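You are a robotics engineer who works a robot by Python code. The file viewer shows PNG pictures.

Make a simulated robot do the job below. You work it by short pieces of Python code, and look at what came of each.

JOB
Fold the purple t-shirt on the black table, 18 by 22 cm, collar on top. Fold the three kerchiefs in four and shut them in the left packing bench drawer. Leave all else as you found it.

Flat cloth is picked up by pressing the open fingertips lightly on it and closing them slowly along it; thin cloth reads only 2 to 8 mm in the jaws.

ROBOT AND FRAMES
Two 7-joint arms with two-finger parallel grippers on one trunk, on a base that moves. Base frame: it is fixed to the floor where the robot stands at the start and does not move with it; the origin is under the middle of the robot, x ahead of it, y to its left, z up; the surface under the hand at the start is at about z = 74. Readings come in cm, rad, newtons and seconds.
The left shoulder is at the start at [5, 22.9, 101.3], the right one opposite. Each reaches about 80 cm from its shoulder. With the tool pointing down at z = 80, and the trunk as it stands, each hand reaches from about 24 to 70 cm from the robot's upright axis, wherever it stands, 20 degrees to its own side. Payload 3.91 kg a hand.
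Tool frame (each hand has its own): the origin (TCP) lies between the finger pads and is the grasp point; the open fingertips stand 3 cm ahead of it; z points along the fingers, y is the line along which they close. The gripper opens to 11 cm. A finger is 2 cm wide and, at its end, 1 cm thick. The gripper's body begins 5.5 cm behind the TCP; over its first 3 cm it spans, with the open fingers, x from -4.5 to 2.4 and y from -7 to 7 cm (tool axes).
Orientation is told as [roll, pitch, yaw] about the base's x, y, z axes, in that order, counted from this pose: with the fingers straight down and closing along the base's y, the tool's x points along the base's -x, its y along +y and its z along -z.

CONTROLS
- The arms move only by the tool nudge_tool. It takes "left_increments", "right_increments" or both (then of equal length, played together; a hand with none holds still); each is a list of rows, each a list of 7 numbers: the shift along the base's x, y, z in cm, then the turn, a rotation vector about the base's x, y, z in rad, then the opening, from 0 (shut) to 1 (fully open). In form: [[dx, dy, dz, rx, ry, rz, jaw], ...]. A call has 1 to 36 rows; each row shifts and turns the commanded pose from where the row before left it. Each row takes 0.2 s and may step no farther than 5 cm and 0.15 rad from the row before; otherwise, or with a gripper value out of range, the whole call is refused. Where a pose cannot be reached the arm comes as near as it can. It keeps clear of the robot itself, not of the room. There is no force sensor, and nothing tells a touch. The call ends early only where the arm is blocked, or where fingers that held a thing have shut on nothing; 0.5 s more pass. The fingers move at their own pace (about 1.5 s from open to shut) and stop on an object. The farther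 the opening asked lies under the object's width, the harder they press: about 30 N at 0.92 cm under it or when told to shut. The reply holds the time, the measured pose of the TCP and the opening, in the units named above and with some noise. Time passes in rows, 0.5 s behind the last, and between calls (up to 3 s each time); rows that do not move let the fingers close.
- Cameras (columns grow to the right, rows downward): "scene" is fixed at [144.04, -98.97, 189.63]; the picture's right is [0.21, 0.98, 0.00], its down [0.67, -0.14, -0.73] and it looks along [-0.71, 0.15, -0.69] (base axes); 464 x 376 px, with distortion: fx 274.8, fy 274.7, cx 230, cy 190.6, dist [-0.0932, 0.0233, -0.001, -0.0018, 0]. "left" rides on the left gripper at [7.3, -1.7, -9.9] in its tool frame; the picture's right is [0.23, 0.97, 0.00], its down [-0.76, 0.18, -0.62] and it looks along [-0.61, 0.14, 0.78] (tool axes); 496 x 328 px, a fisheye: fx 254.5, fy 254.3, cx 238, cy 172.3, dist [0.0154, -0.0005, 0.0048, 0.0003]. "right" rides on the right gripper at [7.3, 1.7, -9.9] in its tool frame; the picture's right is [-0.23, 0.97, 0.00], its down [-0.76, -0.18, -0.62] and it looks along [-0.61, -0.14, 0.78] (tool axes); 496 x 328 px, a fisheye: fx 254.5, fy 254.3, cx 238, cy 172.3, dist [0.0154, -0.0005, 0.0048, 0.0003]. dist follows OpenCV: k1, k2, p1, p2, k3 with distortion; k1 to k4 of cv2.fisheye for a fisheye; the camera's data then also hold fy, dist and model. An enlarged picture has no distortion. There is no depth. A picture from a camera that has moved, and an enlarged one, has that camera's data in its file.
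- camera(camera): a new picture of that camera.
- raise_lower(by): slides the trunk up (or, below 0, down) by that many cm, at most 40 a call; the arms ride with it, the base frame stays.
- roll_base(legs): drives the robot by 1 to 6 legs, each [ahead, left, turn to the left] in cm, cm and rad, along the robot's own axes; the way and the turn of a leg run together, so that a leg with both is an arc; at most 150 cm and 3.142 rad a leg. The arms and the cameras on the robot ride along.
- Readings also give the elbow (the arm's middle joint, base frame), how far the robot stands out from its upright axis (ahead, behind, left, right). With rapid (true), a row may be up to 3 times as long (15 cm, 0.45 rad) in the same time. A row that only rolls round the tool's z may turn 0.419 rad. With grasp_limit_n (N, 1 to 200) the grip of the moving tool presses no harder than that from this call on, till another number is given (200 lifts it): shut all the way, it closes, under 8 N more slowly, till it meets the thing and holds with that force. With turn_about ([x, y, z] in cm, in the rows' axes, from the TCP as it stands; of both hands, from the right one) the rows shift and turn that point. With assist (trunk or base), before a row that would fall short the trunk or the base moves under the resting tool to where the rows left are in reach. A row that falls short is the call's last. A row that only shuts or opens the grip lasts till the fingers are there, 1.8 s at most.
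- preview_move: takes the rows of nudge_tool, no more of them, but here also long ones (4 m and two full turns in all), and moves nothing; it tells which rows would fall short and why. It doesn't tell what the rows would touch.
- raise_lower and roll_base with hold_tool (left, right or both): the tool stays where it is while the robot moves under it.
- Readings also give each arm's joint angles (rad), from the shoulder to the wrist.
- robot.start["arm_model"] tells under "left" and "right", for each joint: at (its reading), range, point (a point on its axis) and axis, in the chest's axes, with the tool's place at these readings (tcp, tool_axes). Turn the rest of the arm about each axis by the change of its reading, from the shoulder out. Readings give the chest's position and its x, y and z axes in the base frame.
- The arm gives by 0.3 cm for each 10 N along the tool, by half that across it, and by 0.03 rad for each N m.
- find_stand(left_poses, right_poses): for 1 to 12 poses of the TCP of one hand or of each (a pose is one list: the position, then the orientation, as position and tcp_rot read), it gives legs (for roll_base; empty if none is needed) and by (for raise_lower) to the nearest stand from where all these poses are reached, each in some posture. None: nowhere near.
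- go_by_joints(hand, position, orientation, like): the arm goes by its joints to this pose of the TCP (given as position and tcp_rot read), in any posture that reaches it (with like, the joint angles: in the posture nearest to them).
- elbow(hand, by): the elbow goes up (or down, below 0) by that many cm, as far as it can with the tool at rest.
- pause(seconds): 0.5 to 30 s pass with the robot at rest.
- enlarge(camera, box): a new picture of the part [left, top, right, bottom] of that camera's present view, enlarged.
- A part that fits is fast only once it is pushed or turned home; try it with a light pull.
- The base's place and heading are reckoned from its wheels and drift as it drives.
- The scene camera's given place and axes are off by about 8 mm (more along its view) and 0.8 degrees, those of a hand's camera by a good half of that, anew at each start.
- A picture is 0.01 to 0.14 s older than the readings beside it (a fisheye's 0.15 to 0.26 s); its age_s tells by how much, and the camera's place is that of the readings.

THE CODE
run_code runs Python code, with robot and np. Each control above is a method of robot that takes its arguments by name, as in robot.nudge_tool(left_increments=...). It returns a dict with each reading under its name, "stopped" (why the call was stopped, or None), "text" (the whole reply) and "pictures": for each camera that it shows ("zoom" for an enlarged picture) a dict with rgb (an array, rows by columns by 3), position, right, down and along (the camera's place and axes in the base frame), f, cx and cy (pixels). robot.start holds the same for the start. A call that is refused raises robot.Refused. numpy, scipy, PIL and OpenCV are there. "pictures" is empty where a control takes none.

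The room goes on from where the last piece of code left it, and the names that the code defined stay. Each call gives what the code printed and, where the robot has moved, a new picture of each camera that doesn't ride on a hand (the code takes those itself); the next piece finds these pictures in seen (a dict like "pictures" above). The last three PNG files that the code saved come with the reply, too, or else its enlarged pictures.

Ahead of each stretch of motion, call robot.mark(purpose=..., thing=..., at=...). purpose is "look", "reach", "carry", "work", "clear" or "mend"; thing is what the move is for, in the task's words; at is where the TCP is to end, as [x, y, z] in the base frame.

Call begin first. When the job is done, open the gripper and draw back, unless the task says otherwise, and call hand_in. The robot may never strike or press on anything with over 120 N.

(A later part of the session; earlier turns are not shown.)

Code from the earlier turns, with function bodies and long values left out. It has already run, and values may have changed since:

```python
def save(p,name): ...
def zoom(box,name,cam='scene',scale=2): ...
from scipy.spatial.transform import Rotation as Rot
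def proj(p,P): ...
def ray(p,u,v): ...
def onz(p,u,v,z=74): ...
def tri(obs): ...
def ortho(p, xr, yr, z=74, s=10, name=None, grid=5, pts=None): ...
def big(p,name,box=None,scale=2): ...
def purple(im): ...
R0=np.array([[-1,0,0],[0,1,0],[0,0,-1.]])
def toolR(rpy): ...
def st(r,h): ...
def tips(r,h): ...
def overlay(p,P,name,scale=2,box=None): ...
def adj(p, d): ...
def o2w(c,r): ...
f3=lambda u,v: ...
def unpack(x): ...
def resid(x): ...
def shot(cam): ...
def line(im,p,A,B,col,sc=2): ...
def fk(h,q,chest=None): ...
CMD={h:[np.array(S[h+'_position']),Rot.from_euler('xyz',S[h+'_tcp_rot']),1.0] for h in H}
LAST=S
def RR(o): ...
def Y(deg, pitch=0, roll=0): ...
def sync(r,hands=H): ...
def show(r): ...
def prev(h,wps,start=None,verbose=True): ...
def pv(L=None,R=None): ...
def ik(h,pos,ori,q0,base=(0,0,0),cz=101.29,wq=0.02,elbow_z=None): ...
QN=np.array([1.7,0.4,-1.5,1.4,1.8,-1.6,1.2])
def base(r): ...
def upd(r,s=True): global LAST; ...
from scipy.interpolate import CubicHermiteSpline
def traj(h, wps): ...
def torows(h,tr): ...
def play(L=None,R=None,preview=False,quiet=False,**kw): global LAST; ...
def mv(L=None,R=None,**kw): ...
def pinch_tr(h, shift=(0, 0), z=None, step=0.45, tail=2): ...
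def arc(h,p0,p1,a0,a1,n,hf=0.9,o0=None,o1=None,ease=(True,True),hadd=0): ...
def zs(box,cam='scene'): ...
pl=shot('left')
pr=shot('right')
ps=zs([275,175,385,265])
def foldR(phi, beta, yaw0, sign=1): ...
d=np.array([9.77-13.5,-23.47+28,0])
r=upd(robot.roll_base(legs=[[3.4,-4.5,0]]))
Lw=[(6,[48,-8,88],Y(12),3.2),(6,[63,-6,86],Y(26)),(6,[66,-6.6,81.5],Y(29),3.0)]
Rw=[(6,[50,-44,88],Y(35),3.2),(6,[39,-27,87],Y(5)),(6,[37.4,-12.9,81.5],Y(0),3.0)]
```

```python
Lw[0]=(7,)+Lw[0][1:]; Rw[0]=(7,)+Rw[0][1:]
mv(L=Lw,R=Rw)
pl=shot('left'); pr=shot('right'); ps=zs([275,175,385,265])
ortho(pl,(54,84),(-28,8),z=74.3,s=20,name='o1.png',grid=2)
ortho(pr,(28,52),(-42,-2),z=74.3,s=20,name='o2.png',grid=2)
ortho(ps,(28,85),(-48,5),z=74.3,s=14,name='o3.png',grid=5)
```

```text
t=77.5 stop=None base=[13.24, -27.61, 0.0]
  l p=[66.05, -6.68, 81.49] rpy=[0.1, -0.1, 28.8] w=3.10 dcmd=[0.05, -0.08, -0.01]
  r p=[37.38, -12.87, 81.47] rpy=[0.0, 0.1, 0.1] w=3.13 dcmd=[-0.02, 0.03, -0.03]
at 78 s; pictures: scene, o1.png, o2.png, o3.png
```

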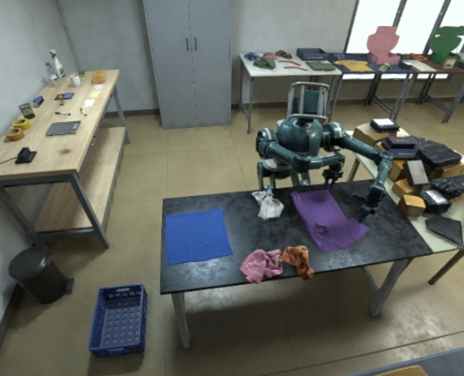

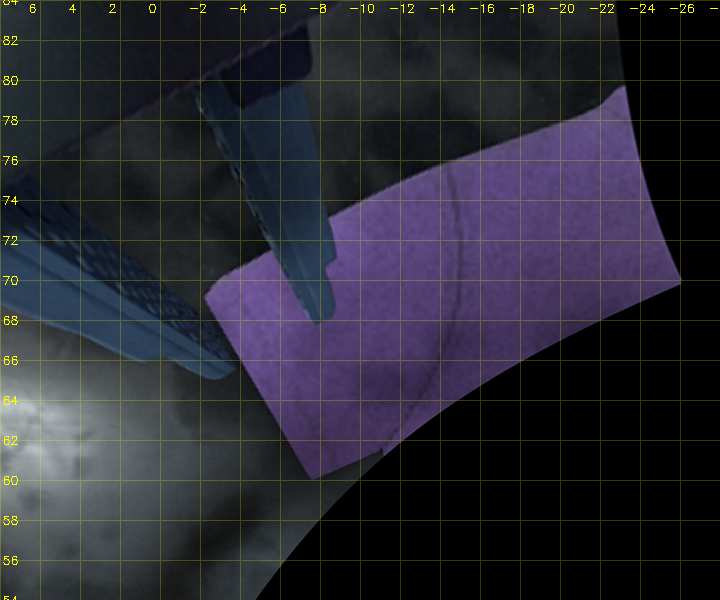

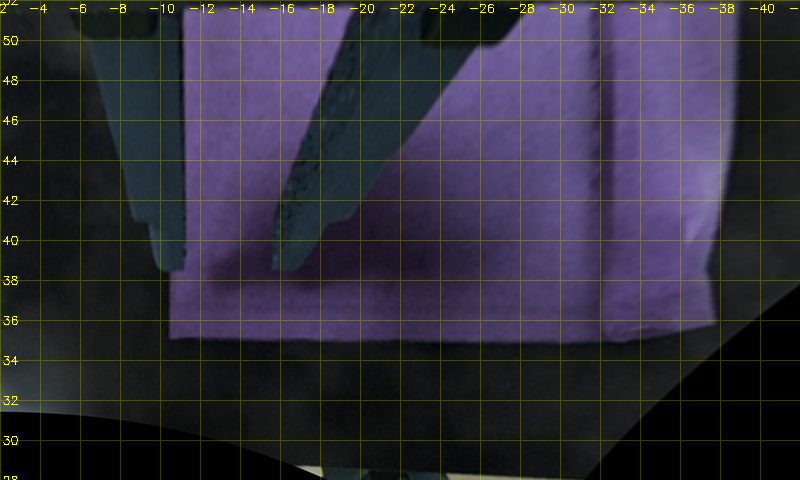

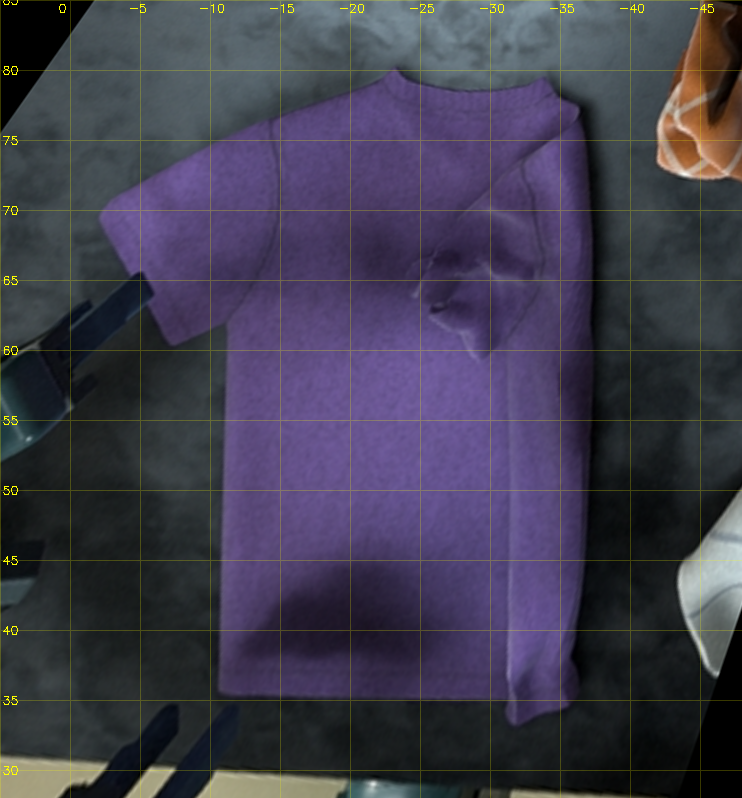

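```python
mv(L=[(3,[65.75,-6.7,78],Y(30.5)),(2,[65.75,-6.7,76.95])],R=[(3,[37,-12.6,78]),(2,[37,-12.6,76.95])])
zl=LAST['left_position'][2]; zr=LAST['right_position'][2]
robot.mark(purpose='work',thing='purple t-shirt, pinch the left side',at=[66.4,-7.8,77.05])
play(L=pinch_tr('left',(0.51,-0.86),zl-0.22),R=pinch_tr('right',(0,-1),zr-0.22))
pl=shot('left'); pr=shot('right'); big(pl,'o1.png'); big(pr,'o2.png')
```

```text
t=79.5 stop=None base=[13.24, -27.61, 0.0]
  l p=[65.78, -6.71, 77.36] rpy=[0.1, -0.2, 30.4] w=2.83 dcmd=[0.03, -0.01, 0.41]
  r p=[36.93, -12.61, 77.17] rpy=[-0.1, 0.0, 0.1] w=2.94 dcmd=[-0.07, -0.01, 0.22]
t=81.1 stop=None base=[13.24, -27.61, 0.0]
  l p=[66.4, -7.75, 77.37] rpy=[0.0, -0.4, 30.5] w=0.48 dcmd=[-0.01, 0.07, 0.23]
  r p=[36.94, -13.84, 77.18] rpy=[0.0, 0.0, 0.2] w=0.48 dcmd=[-0.06, 0.06, 0.23]
at 81 s; pictures: scene, o1.png, o2.png
```

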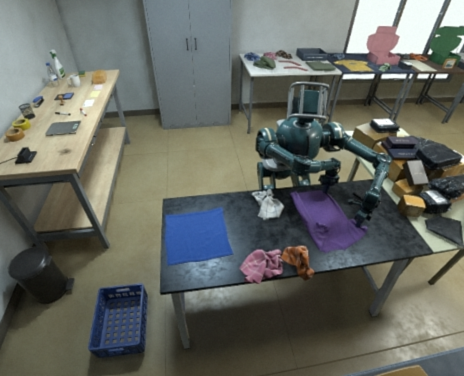

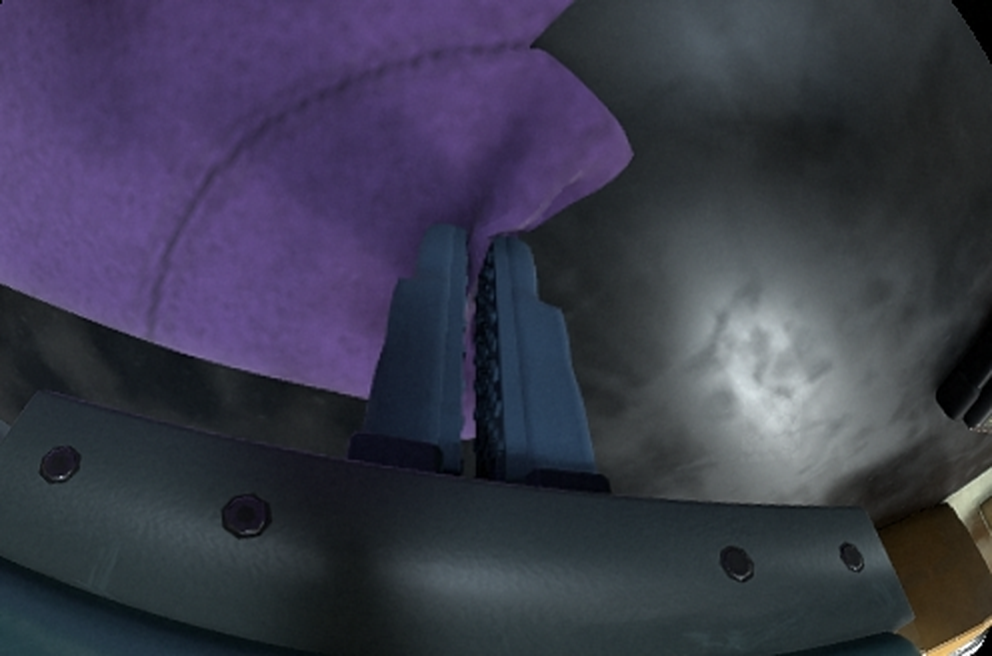

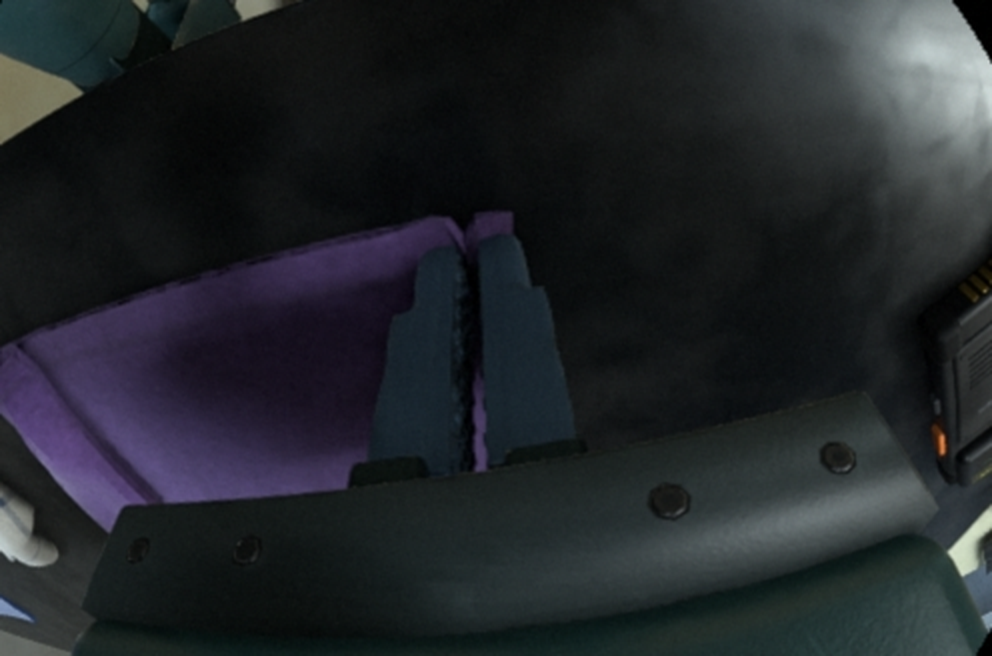

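```python
def zdir(o): return (RR(o).as_matrix()@R0)[:,2]
def tip2tcp(t,o): return np.array(t,float)-3*zdir(o)
def eased(n,a0=0,a1=180,e0=0.45,e1=0.45):
    sp=CubicHermiteSpline([0,1],[a0,a1],[(a1-a0)*e0,(a1-a0)*e1]); return [float(sp(i/n)) for i in range(1,n+1)]
def tiparc(t0,t1,a,hf=0.9,hadd=0):
    t0=np.array(t0,float); t1=np.array(t1,float); rad=np.linalg.norm((t1-t0)[:2])/2; a=np.radians(a)
    p=t0+(t1-t0)*(1-np.cos(a))/2; p[2]+=(hf*rad+hadd)*np.sin(a); return p
trL=[];trR=[]
for a in eased(20):
    o=foldR(a,40*(a/180)**1.3,30.5); trL.append((tip2tcp(tiparc([66.4,-7.8,74.35],[66.4,-28.0,76.0],a,0.88),o),o,0))
    o=Y(0,0,20*(a/180)**1.3); trR.append((tip2tcp(tiparc([37,-13.85,74.2],[37,-20.3,75.4],a,0.95),o),o,0))
play(L=trL,R=trR,preview=True)
```

```text
preview: every row is in reach
left 20 rows; max step 2.08 cm 0.103 rad
right 20 rows; max step 0.73 cm 0.024 rad
at 81 s; pictures: scene
```

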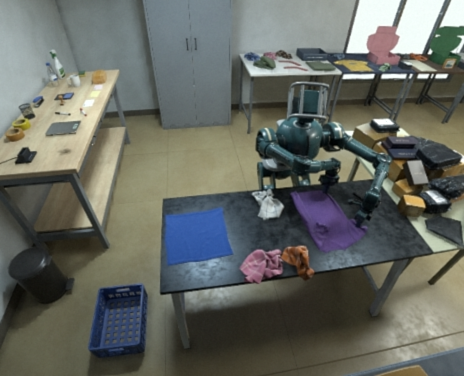

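```python
robot.mark(purpose='work',thing='purple t-shirt, fold the left side in',at=trL[-1][0].tolist())
play(L=trL,R=trR)
pl=shot('left'); pr=shot('right'); ps=zs([275,175,385,265]); big(ps,'o3.png')
ortho(pl,(45,84),(-44,-4),z=74.7,s=18,name='o1.png',grid=2)
ortho(pr,(28,52),(-42,-2),z=74.7,s=20,name='o2.png',grid=2)
```

```text
t=85.6 stop=None base=[13.24, -27.61, 0.0]
  l p=[65.44, -29.61, 78.4] rpy=[39.8, 0.1, -30.6] w=0.46 dcmd=[0.02, 0.05, 0.1]
  r p=[37.02, -21.29, 78.26] rpy=[19.6, 0.0, 0.1] w=0.46 dcmd=[0.02, 0.04, 0.04]
at 86 s; pictures: scene, o3.png, o1.png, o2.png
```

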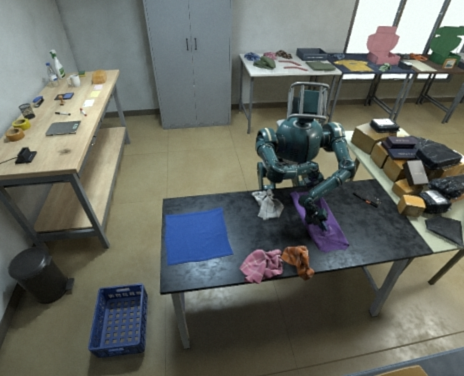

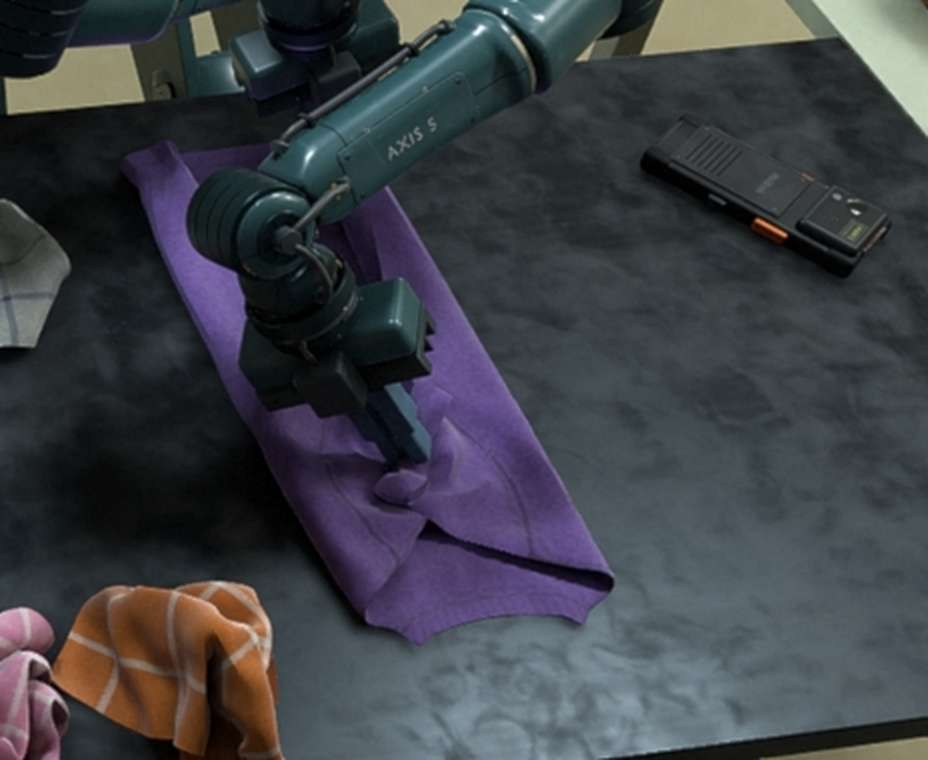

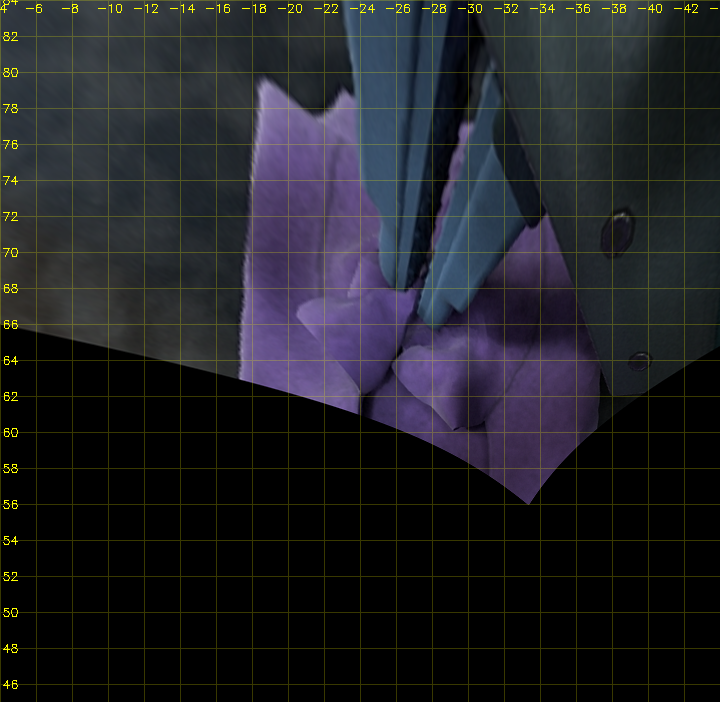

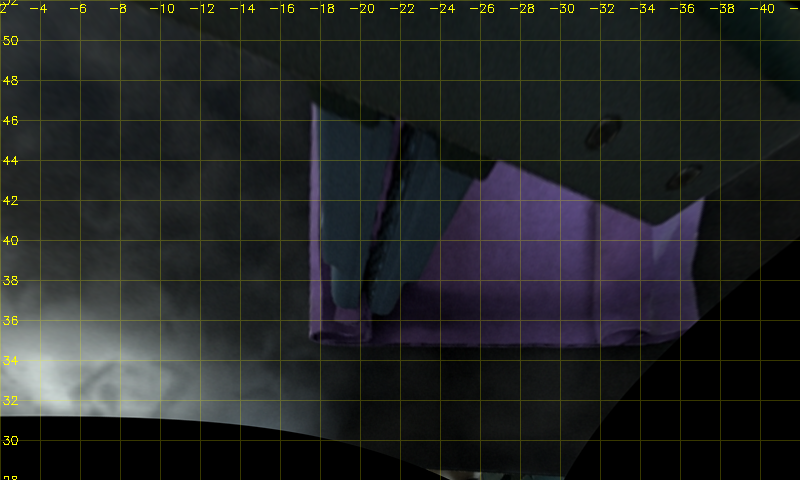

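```python
ortho(ps,(28,85),(-48,5),z=75.0,s=14,name='o3.png',grid=5)
```

```text
at 86 s; pictures: o3.png
```

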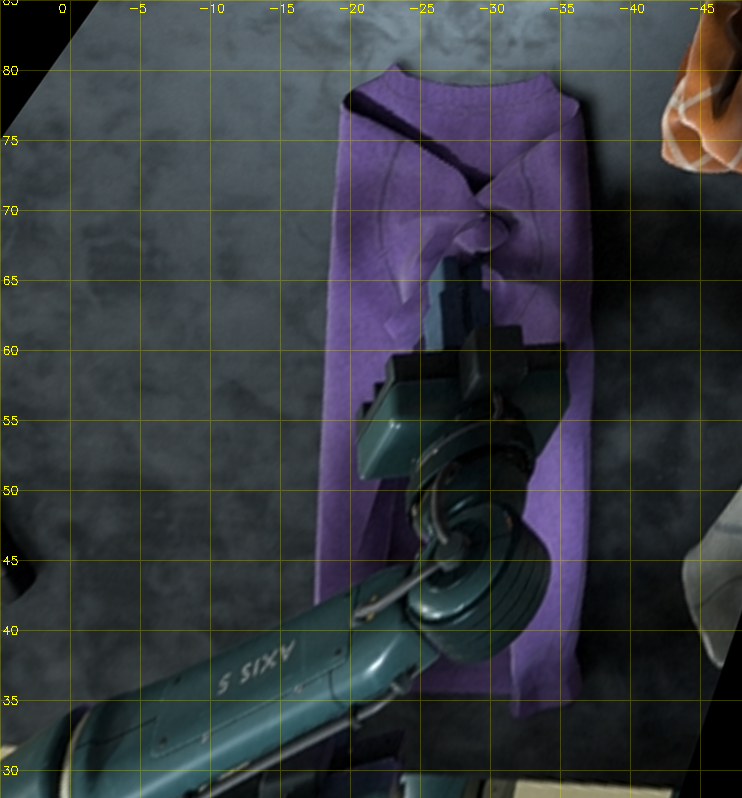

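```python
pL=CMD['left'][0].copy(); pR=CMD['right'][0].copy()
mv(L=[(5,pL+[-0.8,-2.3,0.1])],R=[(5,pR+[0,-3.2,0.1])])
pl=shot('left'); pr=shot('right'); ps=zs([275,175,385,265]); ortho(ps,(28,85),(-48,5),z=75.0,s=14,name='o3.png',grid=5)
ortho(pr,(28,52),(-42,-2),z=74.7,s=20,name='o2.png',grid=2); big(pl,'o1.png')
```

```text
t=87.0 stop=None base=[13.24, -27.61, 0.0]
  l p=[64.62, -31.96, 78.4] rpy=[39.8, 0.0, -30.6] w=0.46 dcmd=[-0.0, 0.0, 0.0]
  r p=[37.01, -24.52, 78.31] rpy=[19.6, -0.1, 0.1] w=0.46 dcmd=[0.01, 0.01, -0.01]
at 87 s; pictures: scene, o3.png, o2.png, o1.png
```

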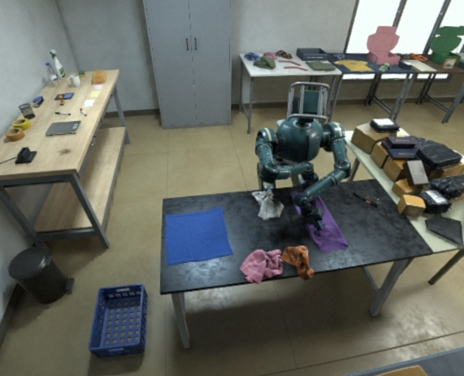

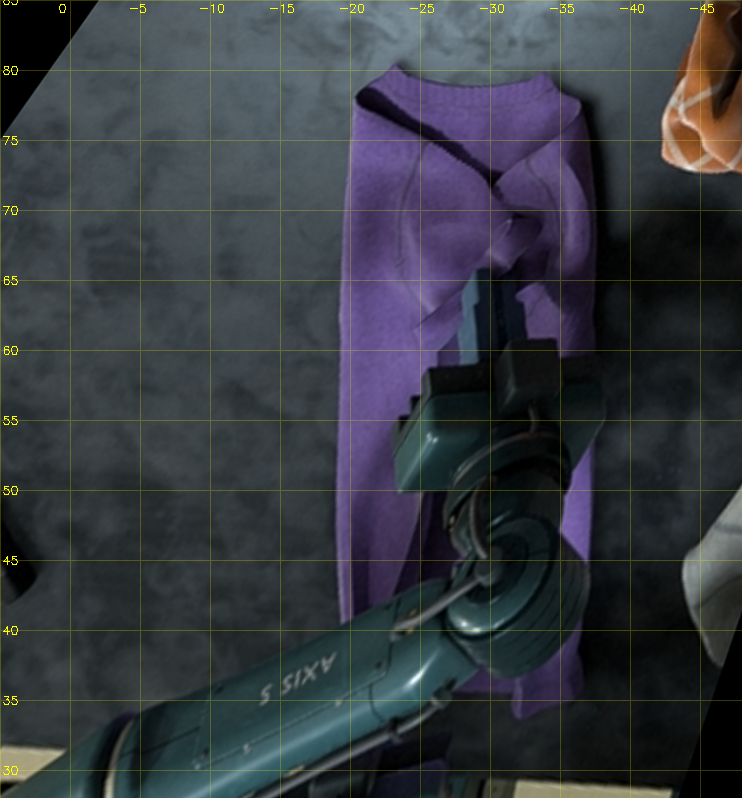

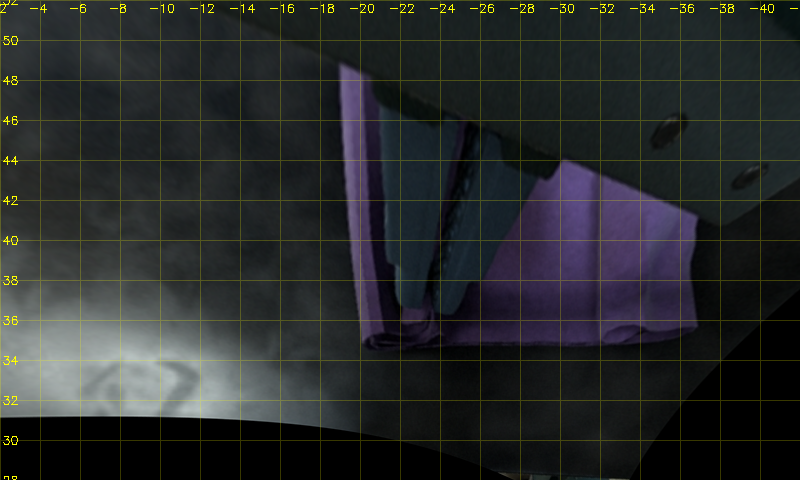

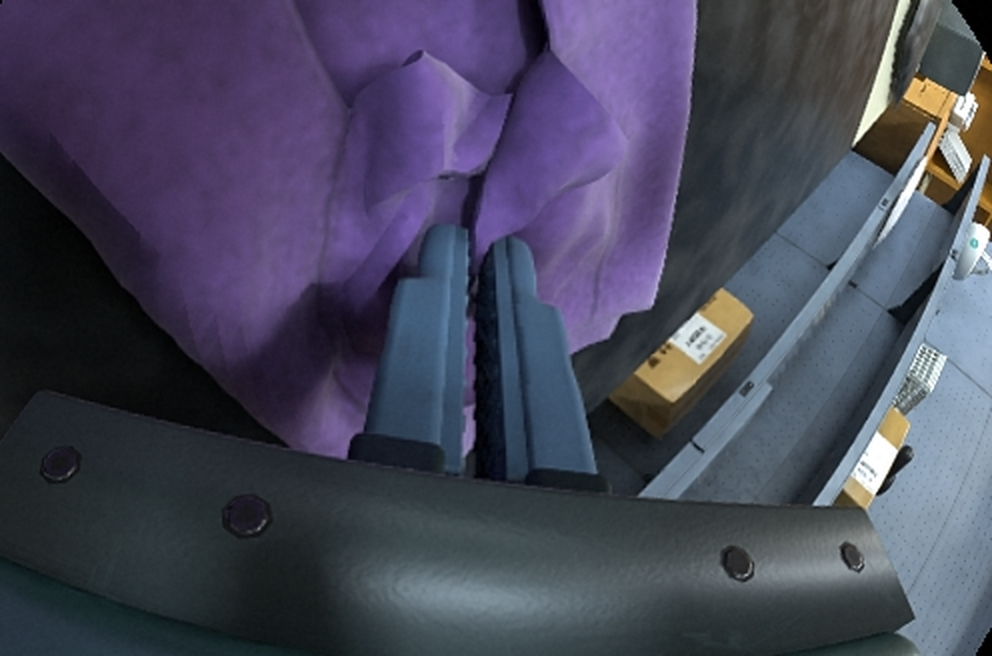

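```python
def ydir(o): return (RR(o).as_matrix()@R0)[:,1]
oL=CMD['left'][1]; oR=CMD['right'][1]
pL=CMD['left'][0].copy(); pR=CMD['right'][0].copy()
robot.mark(purpose='clear',thing='purple t-shirt',at=[60,-30,88])
mv(R=[(3,pR+[0,1.2,0])])
pR=CMD['right'][0].copy()
l1=pL+ydir(oL)*1.2; r1=pR+np.array([0,-1.2,0.5])
mv(L=[(3,l1,None,3.0),(4,l1-4.5*zdir(oL)+[0,0,0.3]),(5,[62,-27,89],Y(-45,0,15),3.5)],R=[(3,r1,None,3.6),(4,r1+[0,-2.2,3.5]),(5,[40,-33,88],Y(15),3.5)])
pl=shot('left'); pr=shot('right'); ps=zs([275,175,385,265]); big(ps,'o3.png')
big(pl,'o1.png'); ortho(pr,(28,65),(-46,-6),z=74.7,s=20,name='o2.png',grid=2)
```

```text
t=88.5 stop=None base=[13.24, -27.61, 0.0]
  l p=[64.62, -31.94, 78.4] rpy=[39.8, 0.0, -30.6] w=0.46 dcmd=[-0.0, 0.02, 0.0]
  r p=[36.98, -23.34, 78.32] rpy=[20.0, -0.1, 0.1] w=0.44 dcmd=[-0.02, -0.01, 0.0]
STOP time: 90.2
left_position: [63.63, -33.69, 82.92]
left_tcp_rot: [0.695, 0.0, -0.534]
left_grip_width: 2.97
left_joint angles: [1.642, -0.319, -1.829, 0.986, 1.272, -1.852, 0.719]
left_elbow: [47.0, -16.5, 102.89]
right_position: [37.03, -26.51, 81.93]
right_tcp_rot: [0.349, -0.002, 0.002]
right_grip_width: 3.63
right_joint angles: [1.806, 0.374, -1.822, 2.4, 1.431, -0.984, 2.065]
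right_elbow: [47.1, -60.2, 107.8]
right hand out of reach, approached as far as the arm can: row 7 (row 7: the arm would meet the robot's body; short by 0.5 cm and 0.0 rad)
left joints allow a turn about the tool's z of: [3.665, -2.269]
right joints allow a turn about the tool's z of: [0.873, -5.061]
trunk travel left (down, up): [-23.3, 27.0]
robot x, y, heading: [13.24, -27.61, 0.0]
stands out: [53.0, 30.0, 30.0, 39.0]
chest position: [13.23, -27.76, 101.33]
chest axes: [[1.0, -0.0005, 0.0], [0.0005, 1.0, 0.0], [0.0, 0.0, 1.0]]
t=90.2 stop=None base=[13.24, -27.61, 0.0]
  l p=[63.63, -33.69, 82.92] rpy=[39.8, 0.0, -30.6] w=2.97 dcmd=[1.63, -6.69, -6.08]
  r p=[37.03, -26.51, 81.93] rpy=[20.0, -0.1, 0.1] w=3.63 dcmd=[-2.97, 6.49, -6.07]
Traceback (most recent call last):
  File "code44", line 9, in <module>
    mv(L=[(3,l1,None,3.0),(4,l1-4.5*zdir(oL)+[0,0,0.3]),(5,[62,-27,89],Y(-45,0,15),3.5)],R=[(3,r1,None,3.6),(4,r1+[0,-2.2,3.5]),(5,[40,-33,88],Y(15),3.5)])
    ~~^^^^^^^^^^^^^^^^^^^^^^^^^^^^^^^^^^^^^^^^^^^^^^^^^^^^^^^^^^^^^^^^^^^^^^^^^^^^^^^^^^^^^^^^^^^^^^^^^^^^^^^^^^^^^^^^^^^^^^^^^^^^^^^^^^^^^^^^^^^^^^^^^^^^^
  File "code15", line 41, in mv
    return play(traj('left',L) if L else None,traj('right',R) if R else None,**kw)
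  File "code15", line 37, in play
    print('STOP',r['text']); show(r); sync(r,list(part)); raise RuntimeError('stopped')
                                                          ^^^^^^^^^^^^^^^^^^^^^^^^^^^^^
RuntimeError: stopped
at 90 s; pictures: scene
```

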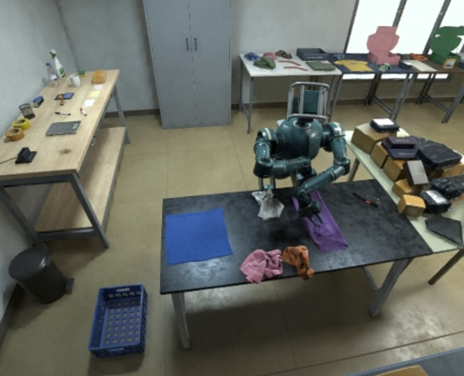

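```python
robot.mark(purpose='reach',thing='purple t-shirt, shoulders',at=[75,-22,77.5])
Lw=[(4,[63,-29,88],Y(-42,0,22)),(6,[63,-16,89],Y(-75,0,0),3.5)]; Rw=[(4,[43,-32,86],Y(20,0,8)),(6,[56,-43,89],Y(62,0,0),3.5)]
mv(L=Lw,R=Rw,preview=True); mv(L=Lw,R=Rw)
pl=shot('left'); pr=shot('right'); ps=zs([275,175,385,265]); big(ps,'o3.png')
ortho(pl,(28,85),(-48,-8),z=74.8,s=14,name='o1.png'); ortho(pr,(28,85),(-48,-8),z=74.8,s=14,name='o2.png')
```

```text
preview: every row is in reach
left 10 rows; max step 2.68 cm 0.121 rad
right 10 rows; max step 3.52 cm 0.124 rad
t=92.8 stop=None base=[13.24, -27.61, 0.0]
  l p=[62.96, -15.96, 89.01] rpy=[0.4, 0.1, -75.1] w=3.45 dcmd=[-0.04, 0.04, 0.01]
  r p=[56.0, -42.97, 88.97] rpy=[0.3, -0.1, 62.1] w=3.63 dcmd=[0.0, 0.03, -0.03]
at 93 s; pictures: scene, o3.png, o1.png, o2.png
```

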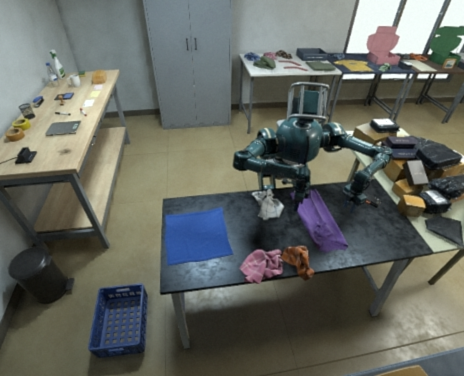

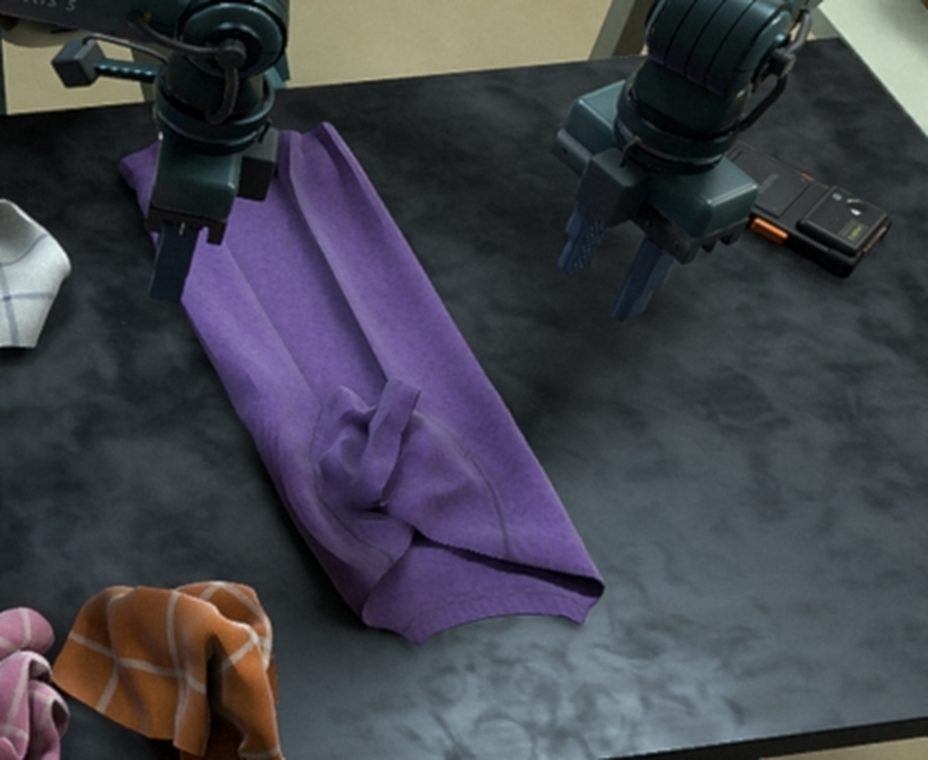

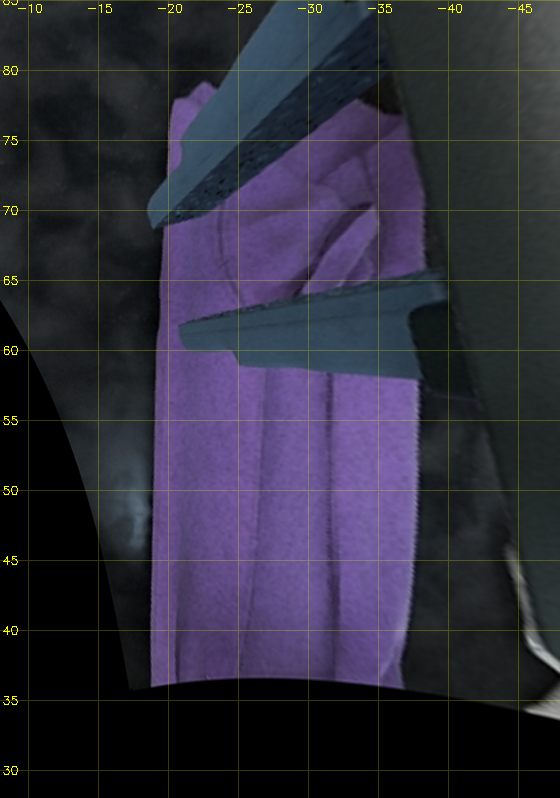

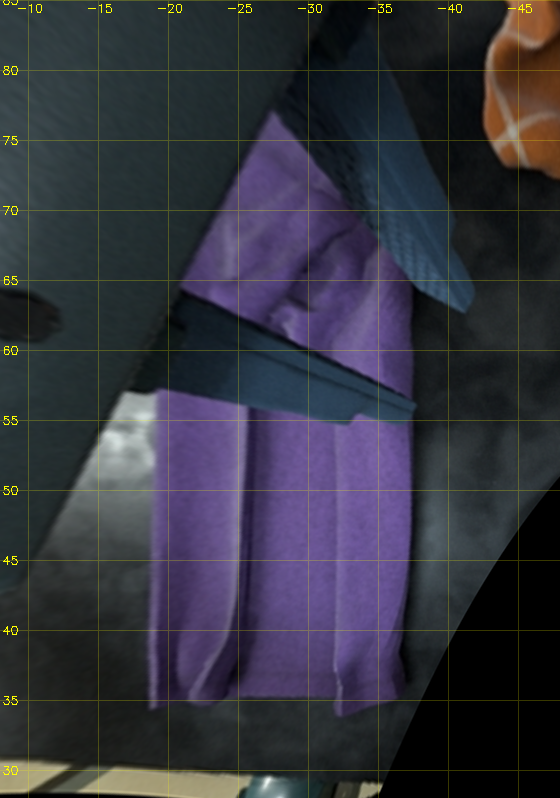

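```python
Lw=[(5,[73,-20.5,85],Y(-90),3.2),(3,[75.4,-21.7,81],Y(-90))]; Rw=[(5,[71,-36.5,85],Y(90),3.2),(3,[75.2,-35.1,81],Y(90))]
mv(L=Lw+[(3,[75.4,-21.7,77.3])],R=Rw+[(3,[75.2,-35.1,77.3])],preview=True)
mv(L=Lw,R=Rw)
pl=shot('left'); pr=shot('right')
ortho(pl,(64,86),(-42,-12),z=74.7,s=25,name='o1.png',grid=2); ortho(pr,(64,86),(-42,-12),z=74.7,s=25,name='o2.png',grid=2)
```

```text
preview: every row is in reach
left 11 rows; max step 2.88 cm 0.052 rad
right 11 rows; max step 4.15 cm 0.098 rad
t=94.9 stop=None base=[13.24, -27.61, 0.0]
  l p=[75.37, -21.64, 81.0] rpy=[0.3, 0.1, -89.9] w=3.15 dcmd=[-0.03, 0.06, 0.0]
  r p=[75.11, -35.08, 80.97] rpy=[0.0, 0.1, 89.7] w=3.33 dcmd=[-0.09, 0.02, -0.03]
at 95 s; pictures: scene, o1.png, o2.png
```

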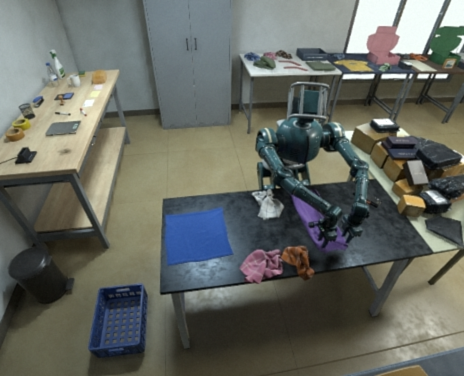

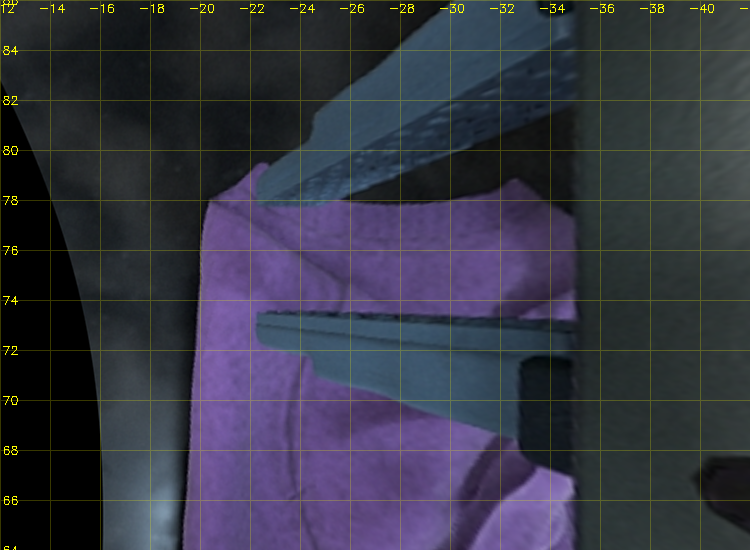

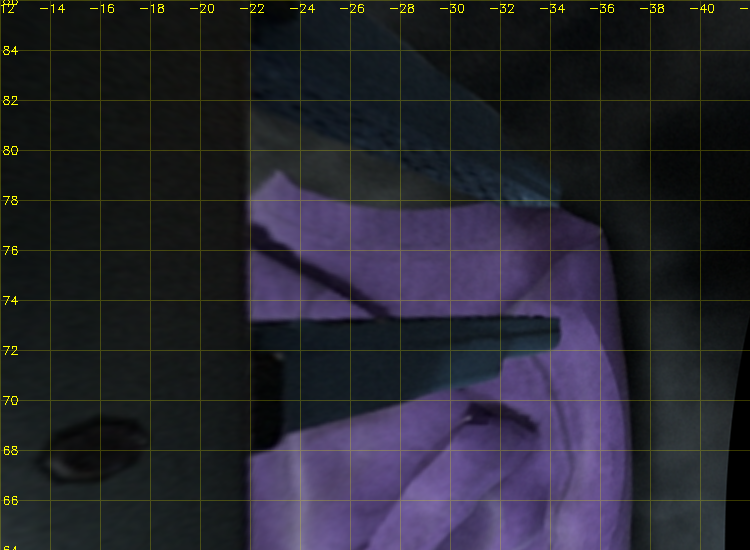

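```python
mv(L=[(4,[75.0,-21.5,77.3])],R=[(4,[74.4,-35.0,77.2])])
zl=LAST['left_position'][2]; zr=LAST['right_position'][2]
robot.mark(purpose='work',thing='purple t-shirt, pinch the shoulders',at=[73.6,-21.5,77.4])
play(L=pinch_tr('left',(-1,0),zl-0.25),R=pinch_tr('right',(-1,0),zr-0.25))
pl=shot('left'); pr=shot('right'); big(pl,'o1.png'); big(pr,'o2.png'); ps=zs([300,205,370,265]); big(ps,'o3.png')
```

```text
t=96.3 stop=None base=[13.24, -27.61, 0.0]
  l p=[74.97, -21.51, 77.63] rpy=[0.4, 0.1, -89.9] w=3.15 dcmd=[-0.03, -0.01, 0.33]
  r p=[74.31, -34.97, 77.43] rpy=[0.0, 0.2, 89.7] w=3.04 dcmd=[-0.09, 0.03, 0.23]
t=97.9 stop=None base=[13.24, -27.61, 0.0]
  l p=[73.58, -21.51, 77.62] rpy=[0.1, -0.1, -90.0] w=0.41 dcmd=[-0.02, -0.01, 0.24]
  r p=[73.0, -34.97, 77.46] rpy=[-0.3, 0.2, 89.7] w=0.23 dcmd=[0.0, 0.03, 0.28]
at 98 s; pictures: scene, o1.png, o2.png, o3.png
```

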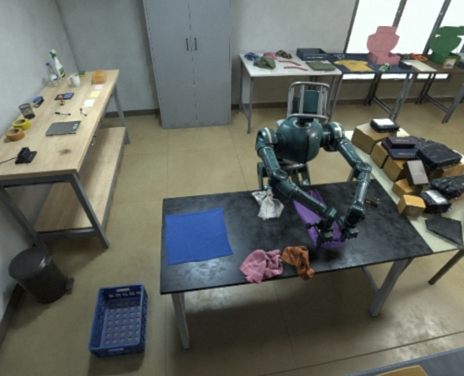

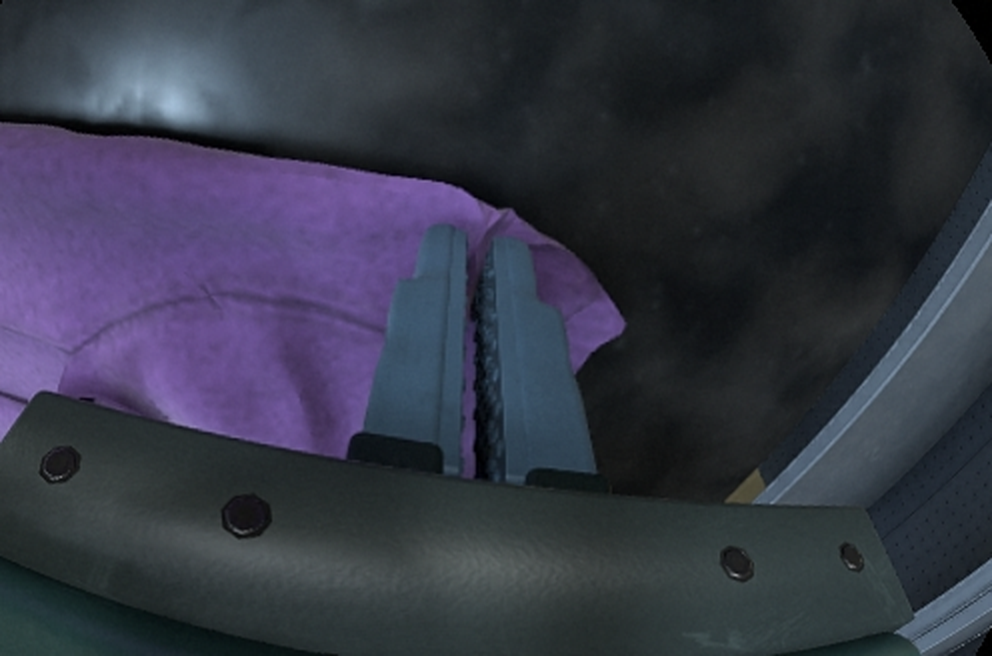

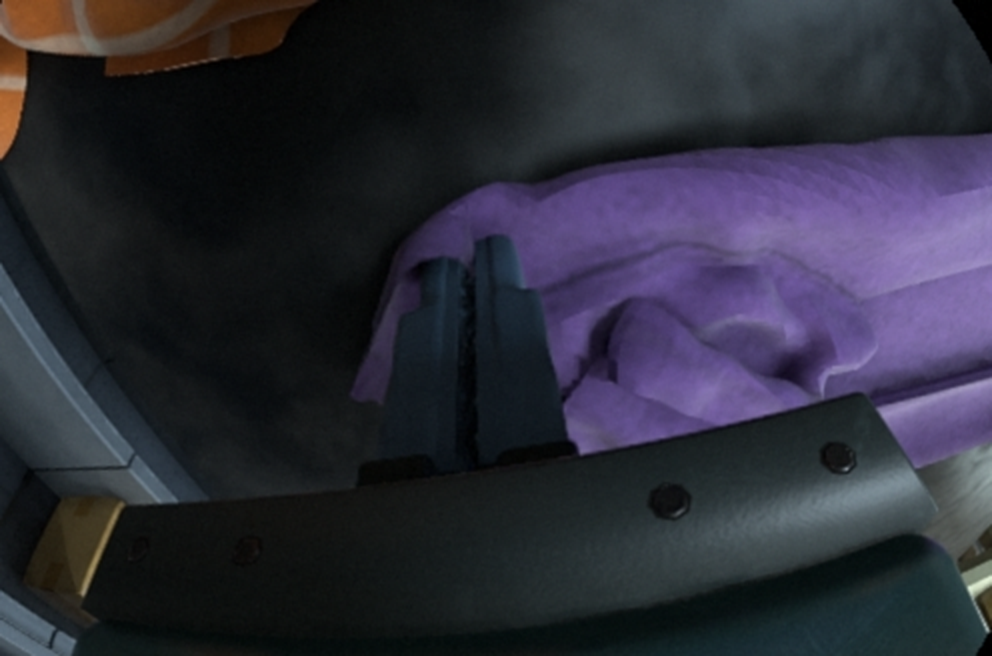

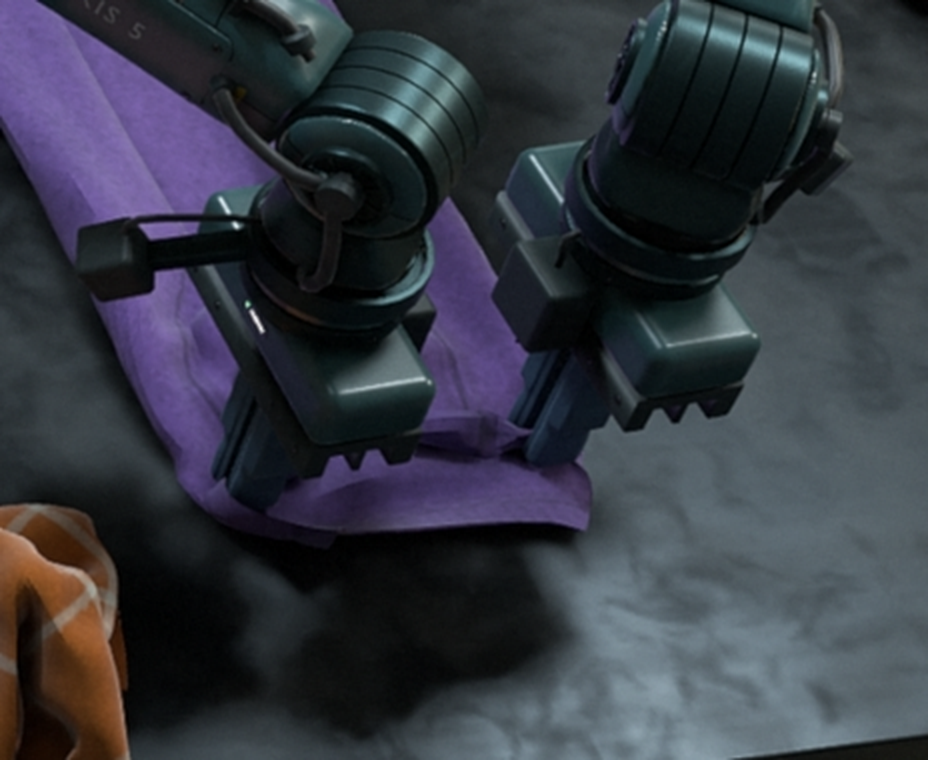

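```python
tL0=[73.6,-21.5,74.6]; tR0=[73.0,-35.0,74.45]; tL1=[42.2,-21.0,76.6]; tR1=[42.8,-34.5,76.6]
def lastfold(angs,hf=0.95,lean=15):
    L=[];R=[]
    for a in angs:
        b=-lean*(a/180)
        o=Y(-90,b); L.append((tip2tcp(tiparc(tL0,tL1,a,hf),o),o,0))
        o=Y(90,b); R.append((tip2tcp(tiparc(tR0,tR1,a,hf),o),o,0))
    return L,R
robot.mark(purpose='work',thing='purple t-shirt, fold the collar half onto the hem half',at=[41.5,-21,79.5])
L_,R_=lastfold(eased(10,0,70))
play(L=L_,R=R_)
pl=shot('left'); pr=shot('right'); big(pl,'o1.png'); big(pr,'o2.png'); ps=zs([280,175,375,260]); big(ps,'o3.png')
```

```text
t=100.4 stop=None base=[13.24, -27.61, 0.0]
  l p=[62.94, -21.3, 92.26] rpy=[5.8, 0.0, -90.1] w=0.39 dcmd=[-0.02, 0.04, 0.0]
  r p=[62.74, -34.86, 91.64] rpy=[-5.9, 0.1, 89.8] w=0.23 dcmd=[-0.02, -0.02, 0.02]
at 101 s; pictures: scene, o1.png, o2.png, o3.png
```

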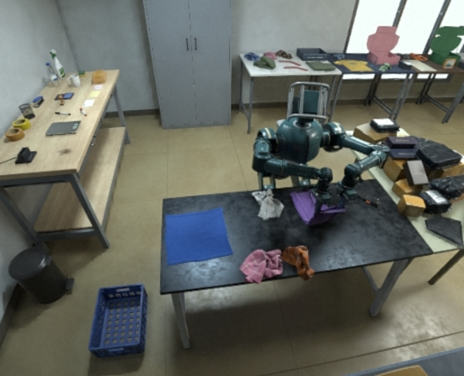

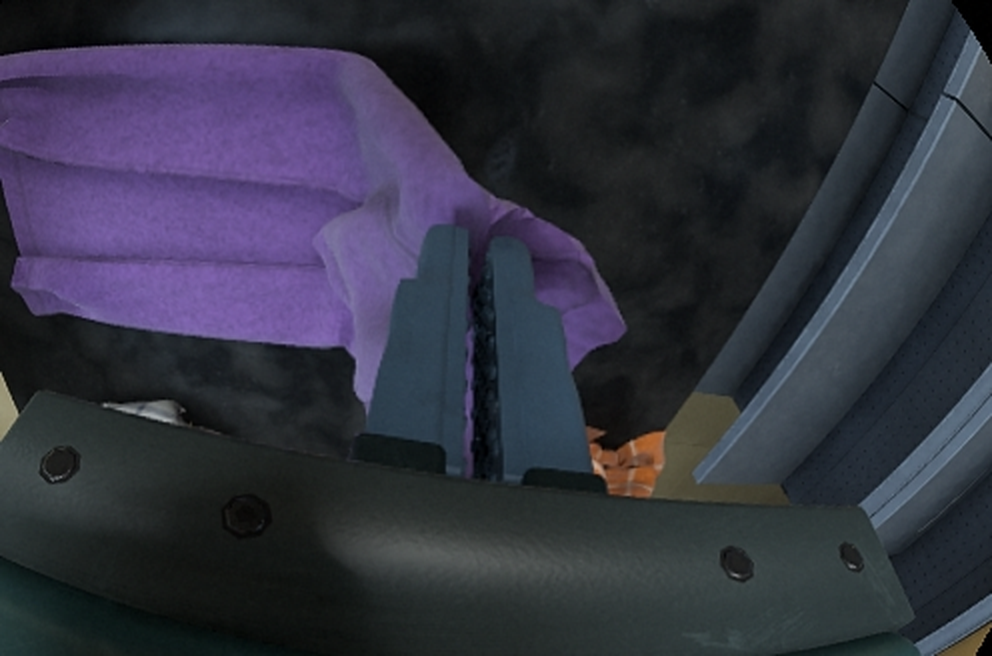

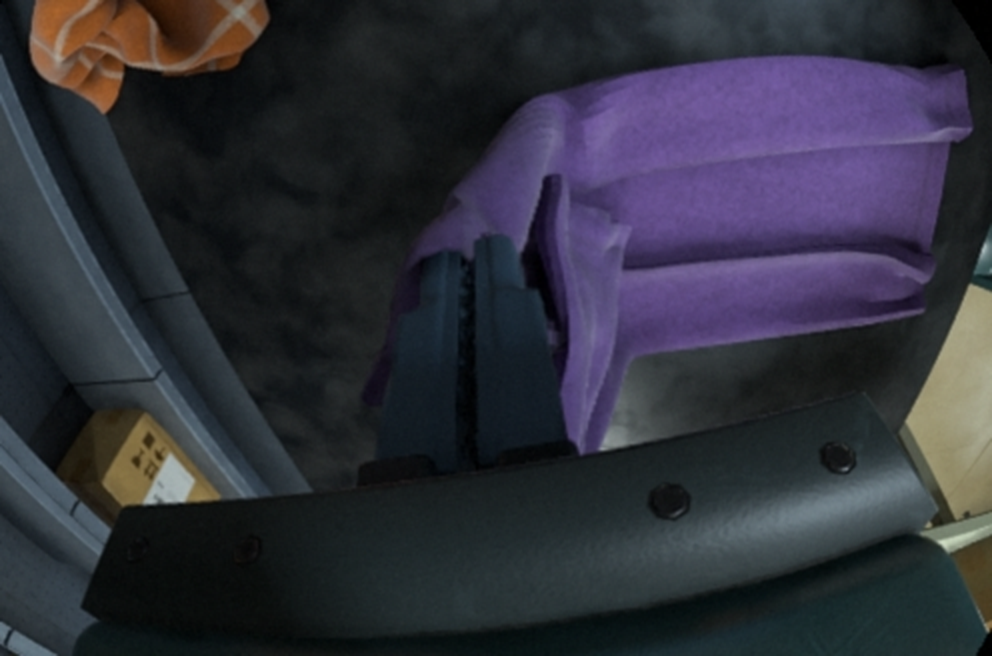

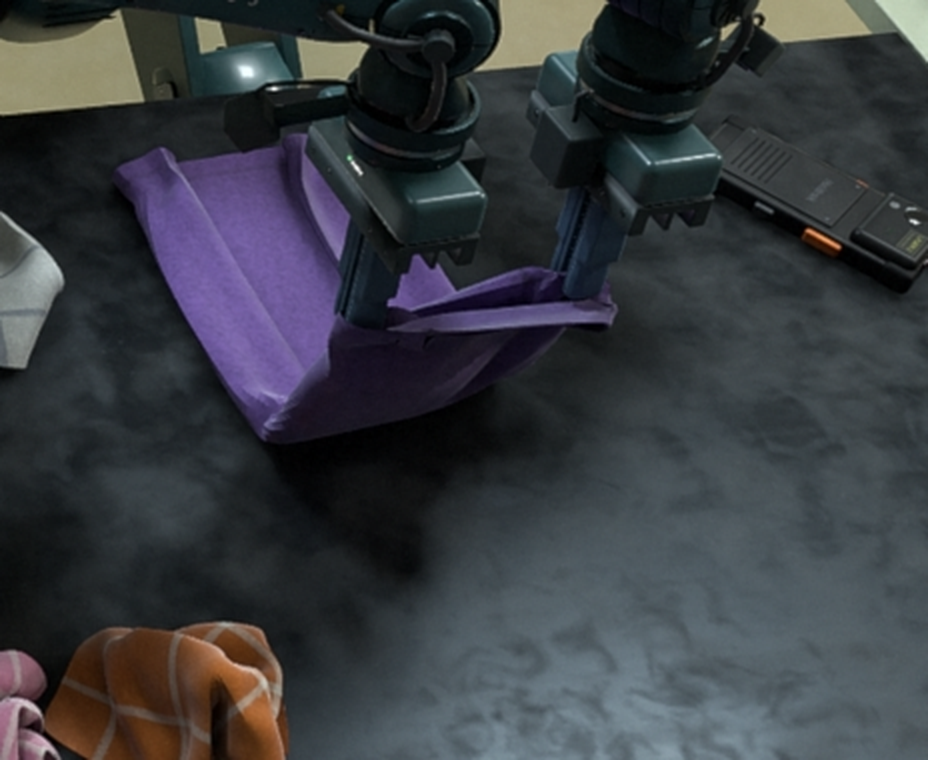

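```python
for bx in (-2,-5,-8):
  for tip,b in (([55,-21.2,90],-28),([48,-21.1,87],-48),([43.5,-21,80.5],-62),([38,-21,83],-62)):
    o=Y(-90,b); q,e,el=ik('left',tip2tcp(tip,o),o,LAST['left_joint angles'],(bx,-27.6,0),elbow_z=3); print(bx,tip,q.round(2),round(e,2),el.round(0))
ortho(ps,(28,85),(-48,-8),z=74.8,s=14,name='o1.png'); ortho(pl,(28,85),(-48,-8),z=74.8,s=14,name='o2.png'); ortho(pr,(28,85),(-48,-8),z=74.8,s=14,name='o3.png')
```

```text
-2 [55, -21.2, 90] [ 1.67  0.4  -1.44  1.59  1.21 -1.55 -0.4 ] 0.0 [34. 33.  3.]
-2 [48, -21.1, 87] [ 1.69  0.52 -1.67  2.13  0.79 -1.54  0.09] 0.0 [33. 36.  3.]
-2 [43.5, -21, 80.5] [ 1.71  0.36 -2.11  2.3   0.37 -1.67  0.58] 0.0 [34. 32.  3.]
-2 [38, -21, 83] [ 1.7   0.31 -2.03  2.47  0.44 -1.88  0.63] 0.0 [35. 31.  3.]
-5 [55, -21.2, 90] [ 1.66  0.36 -1.45  1.45  1.21 -1.51 -0.49] 0.0 [35. 32.  3.]
-5 [48, -21.1, 87] [ 1.69  0.51 -1.68  2.03  0.8  -1.47  0.03] 0.0 [33. 36.  3.]
-5 [43.5, -21, 80.5] [ 1.71  0.39 -2.09  2.21  0.36 -1.57  0.52] 0.0 [34. 33.  3.]
-5 [38, -21, 83] [ 1.7   0.37 -2.02  2.4   0.42 -1.78  0.55] 0.0 [34. 32.  3.]
-8 [55, -21.2, 90] [ 1.66  0.3  -1.45  1.29  1.21 -1.47 -0.58] 0.0 [35. 30.  3.]
-8 [48, -21.1, 87] [ 1.69  0.49 -1.69  1.92  0.8  -1.4  -0.03] 0.0 [33. 36.  3.]
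-8 [43.5, -21, 80.5] [ 1.71  0.4  -2.08  2.12  0.36 -1.48  0.47] 0.0 [34. 33.  3.]
-8 [38, -21, 83] [ 1.7   0.41 -2.01  2.31  0.4  -1.68  0.48] 0.0 [34. 34.  3.]
at 101 s; pictures: o1.png, o2.png, o3.png
```

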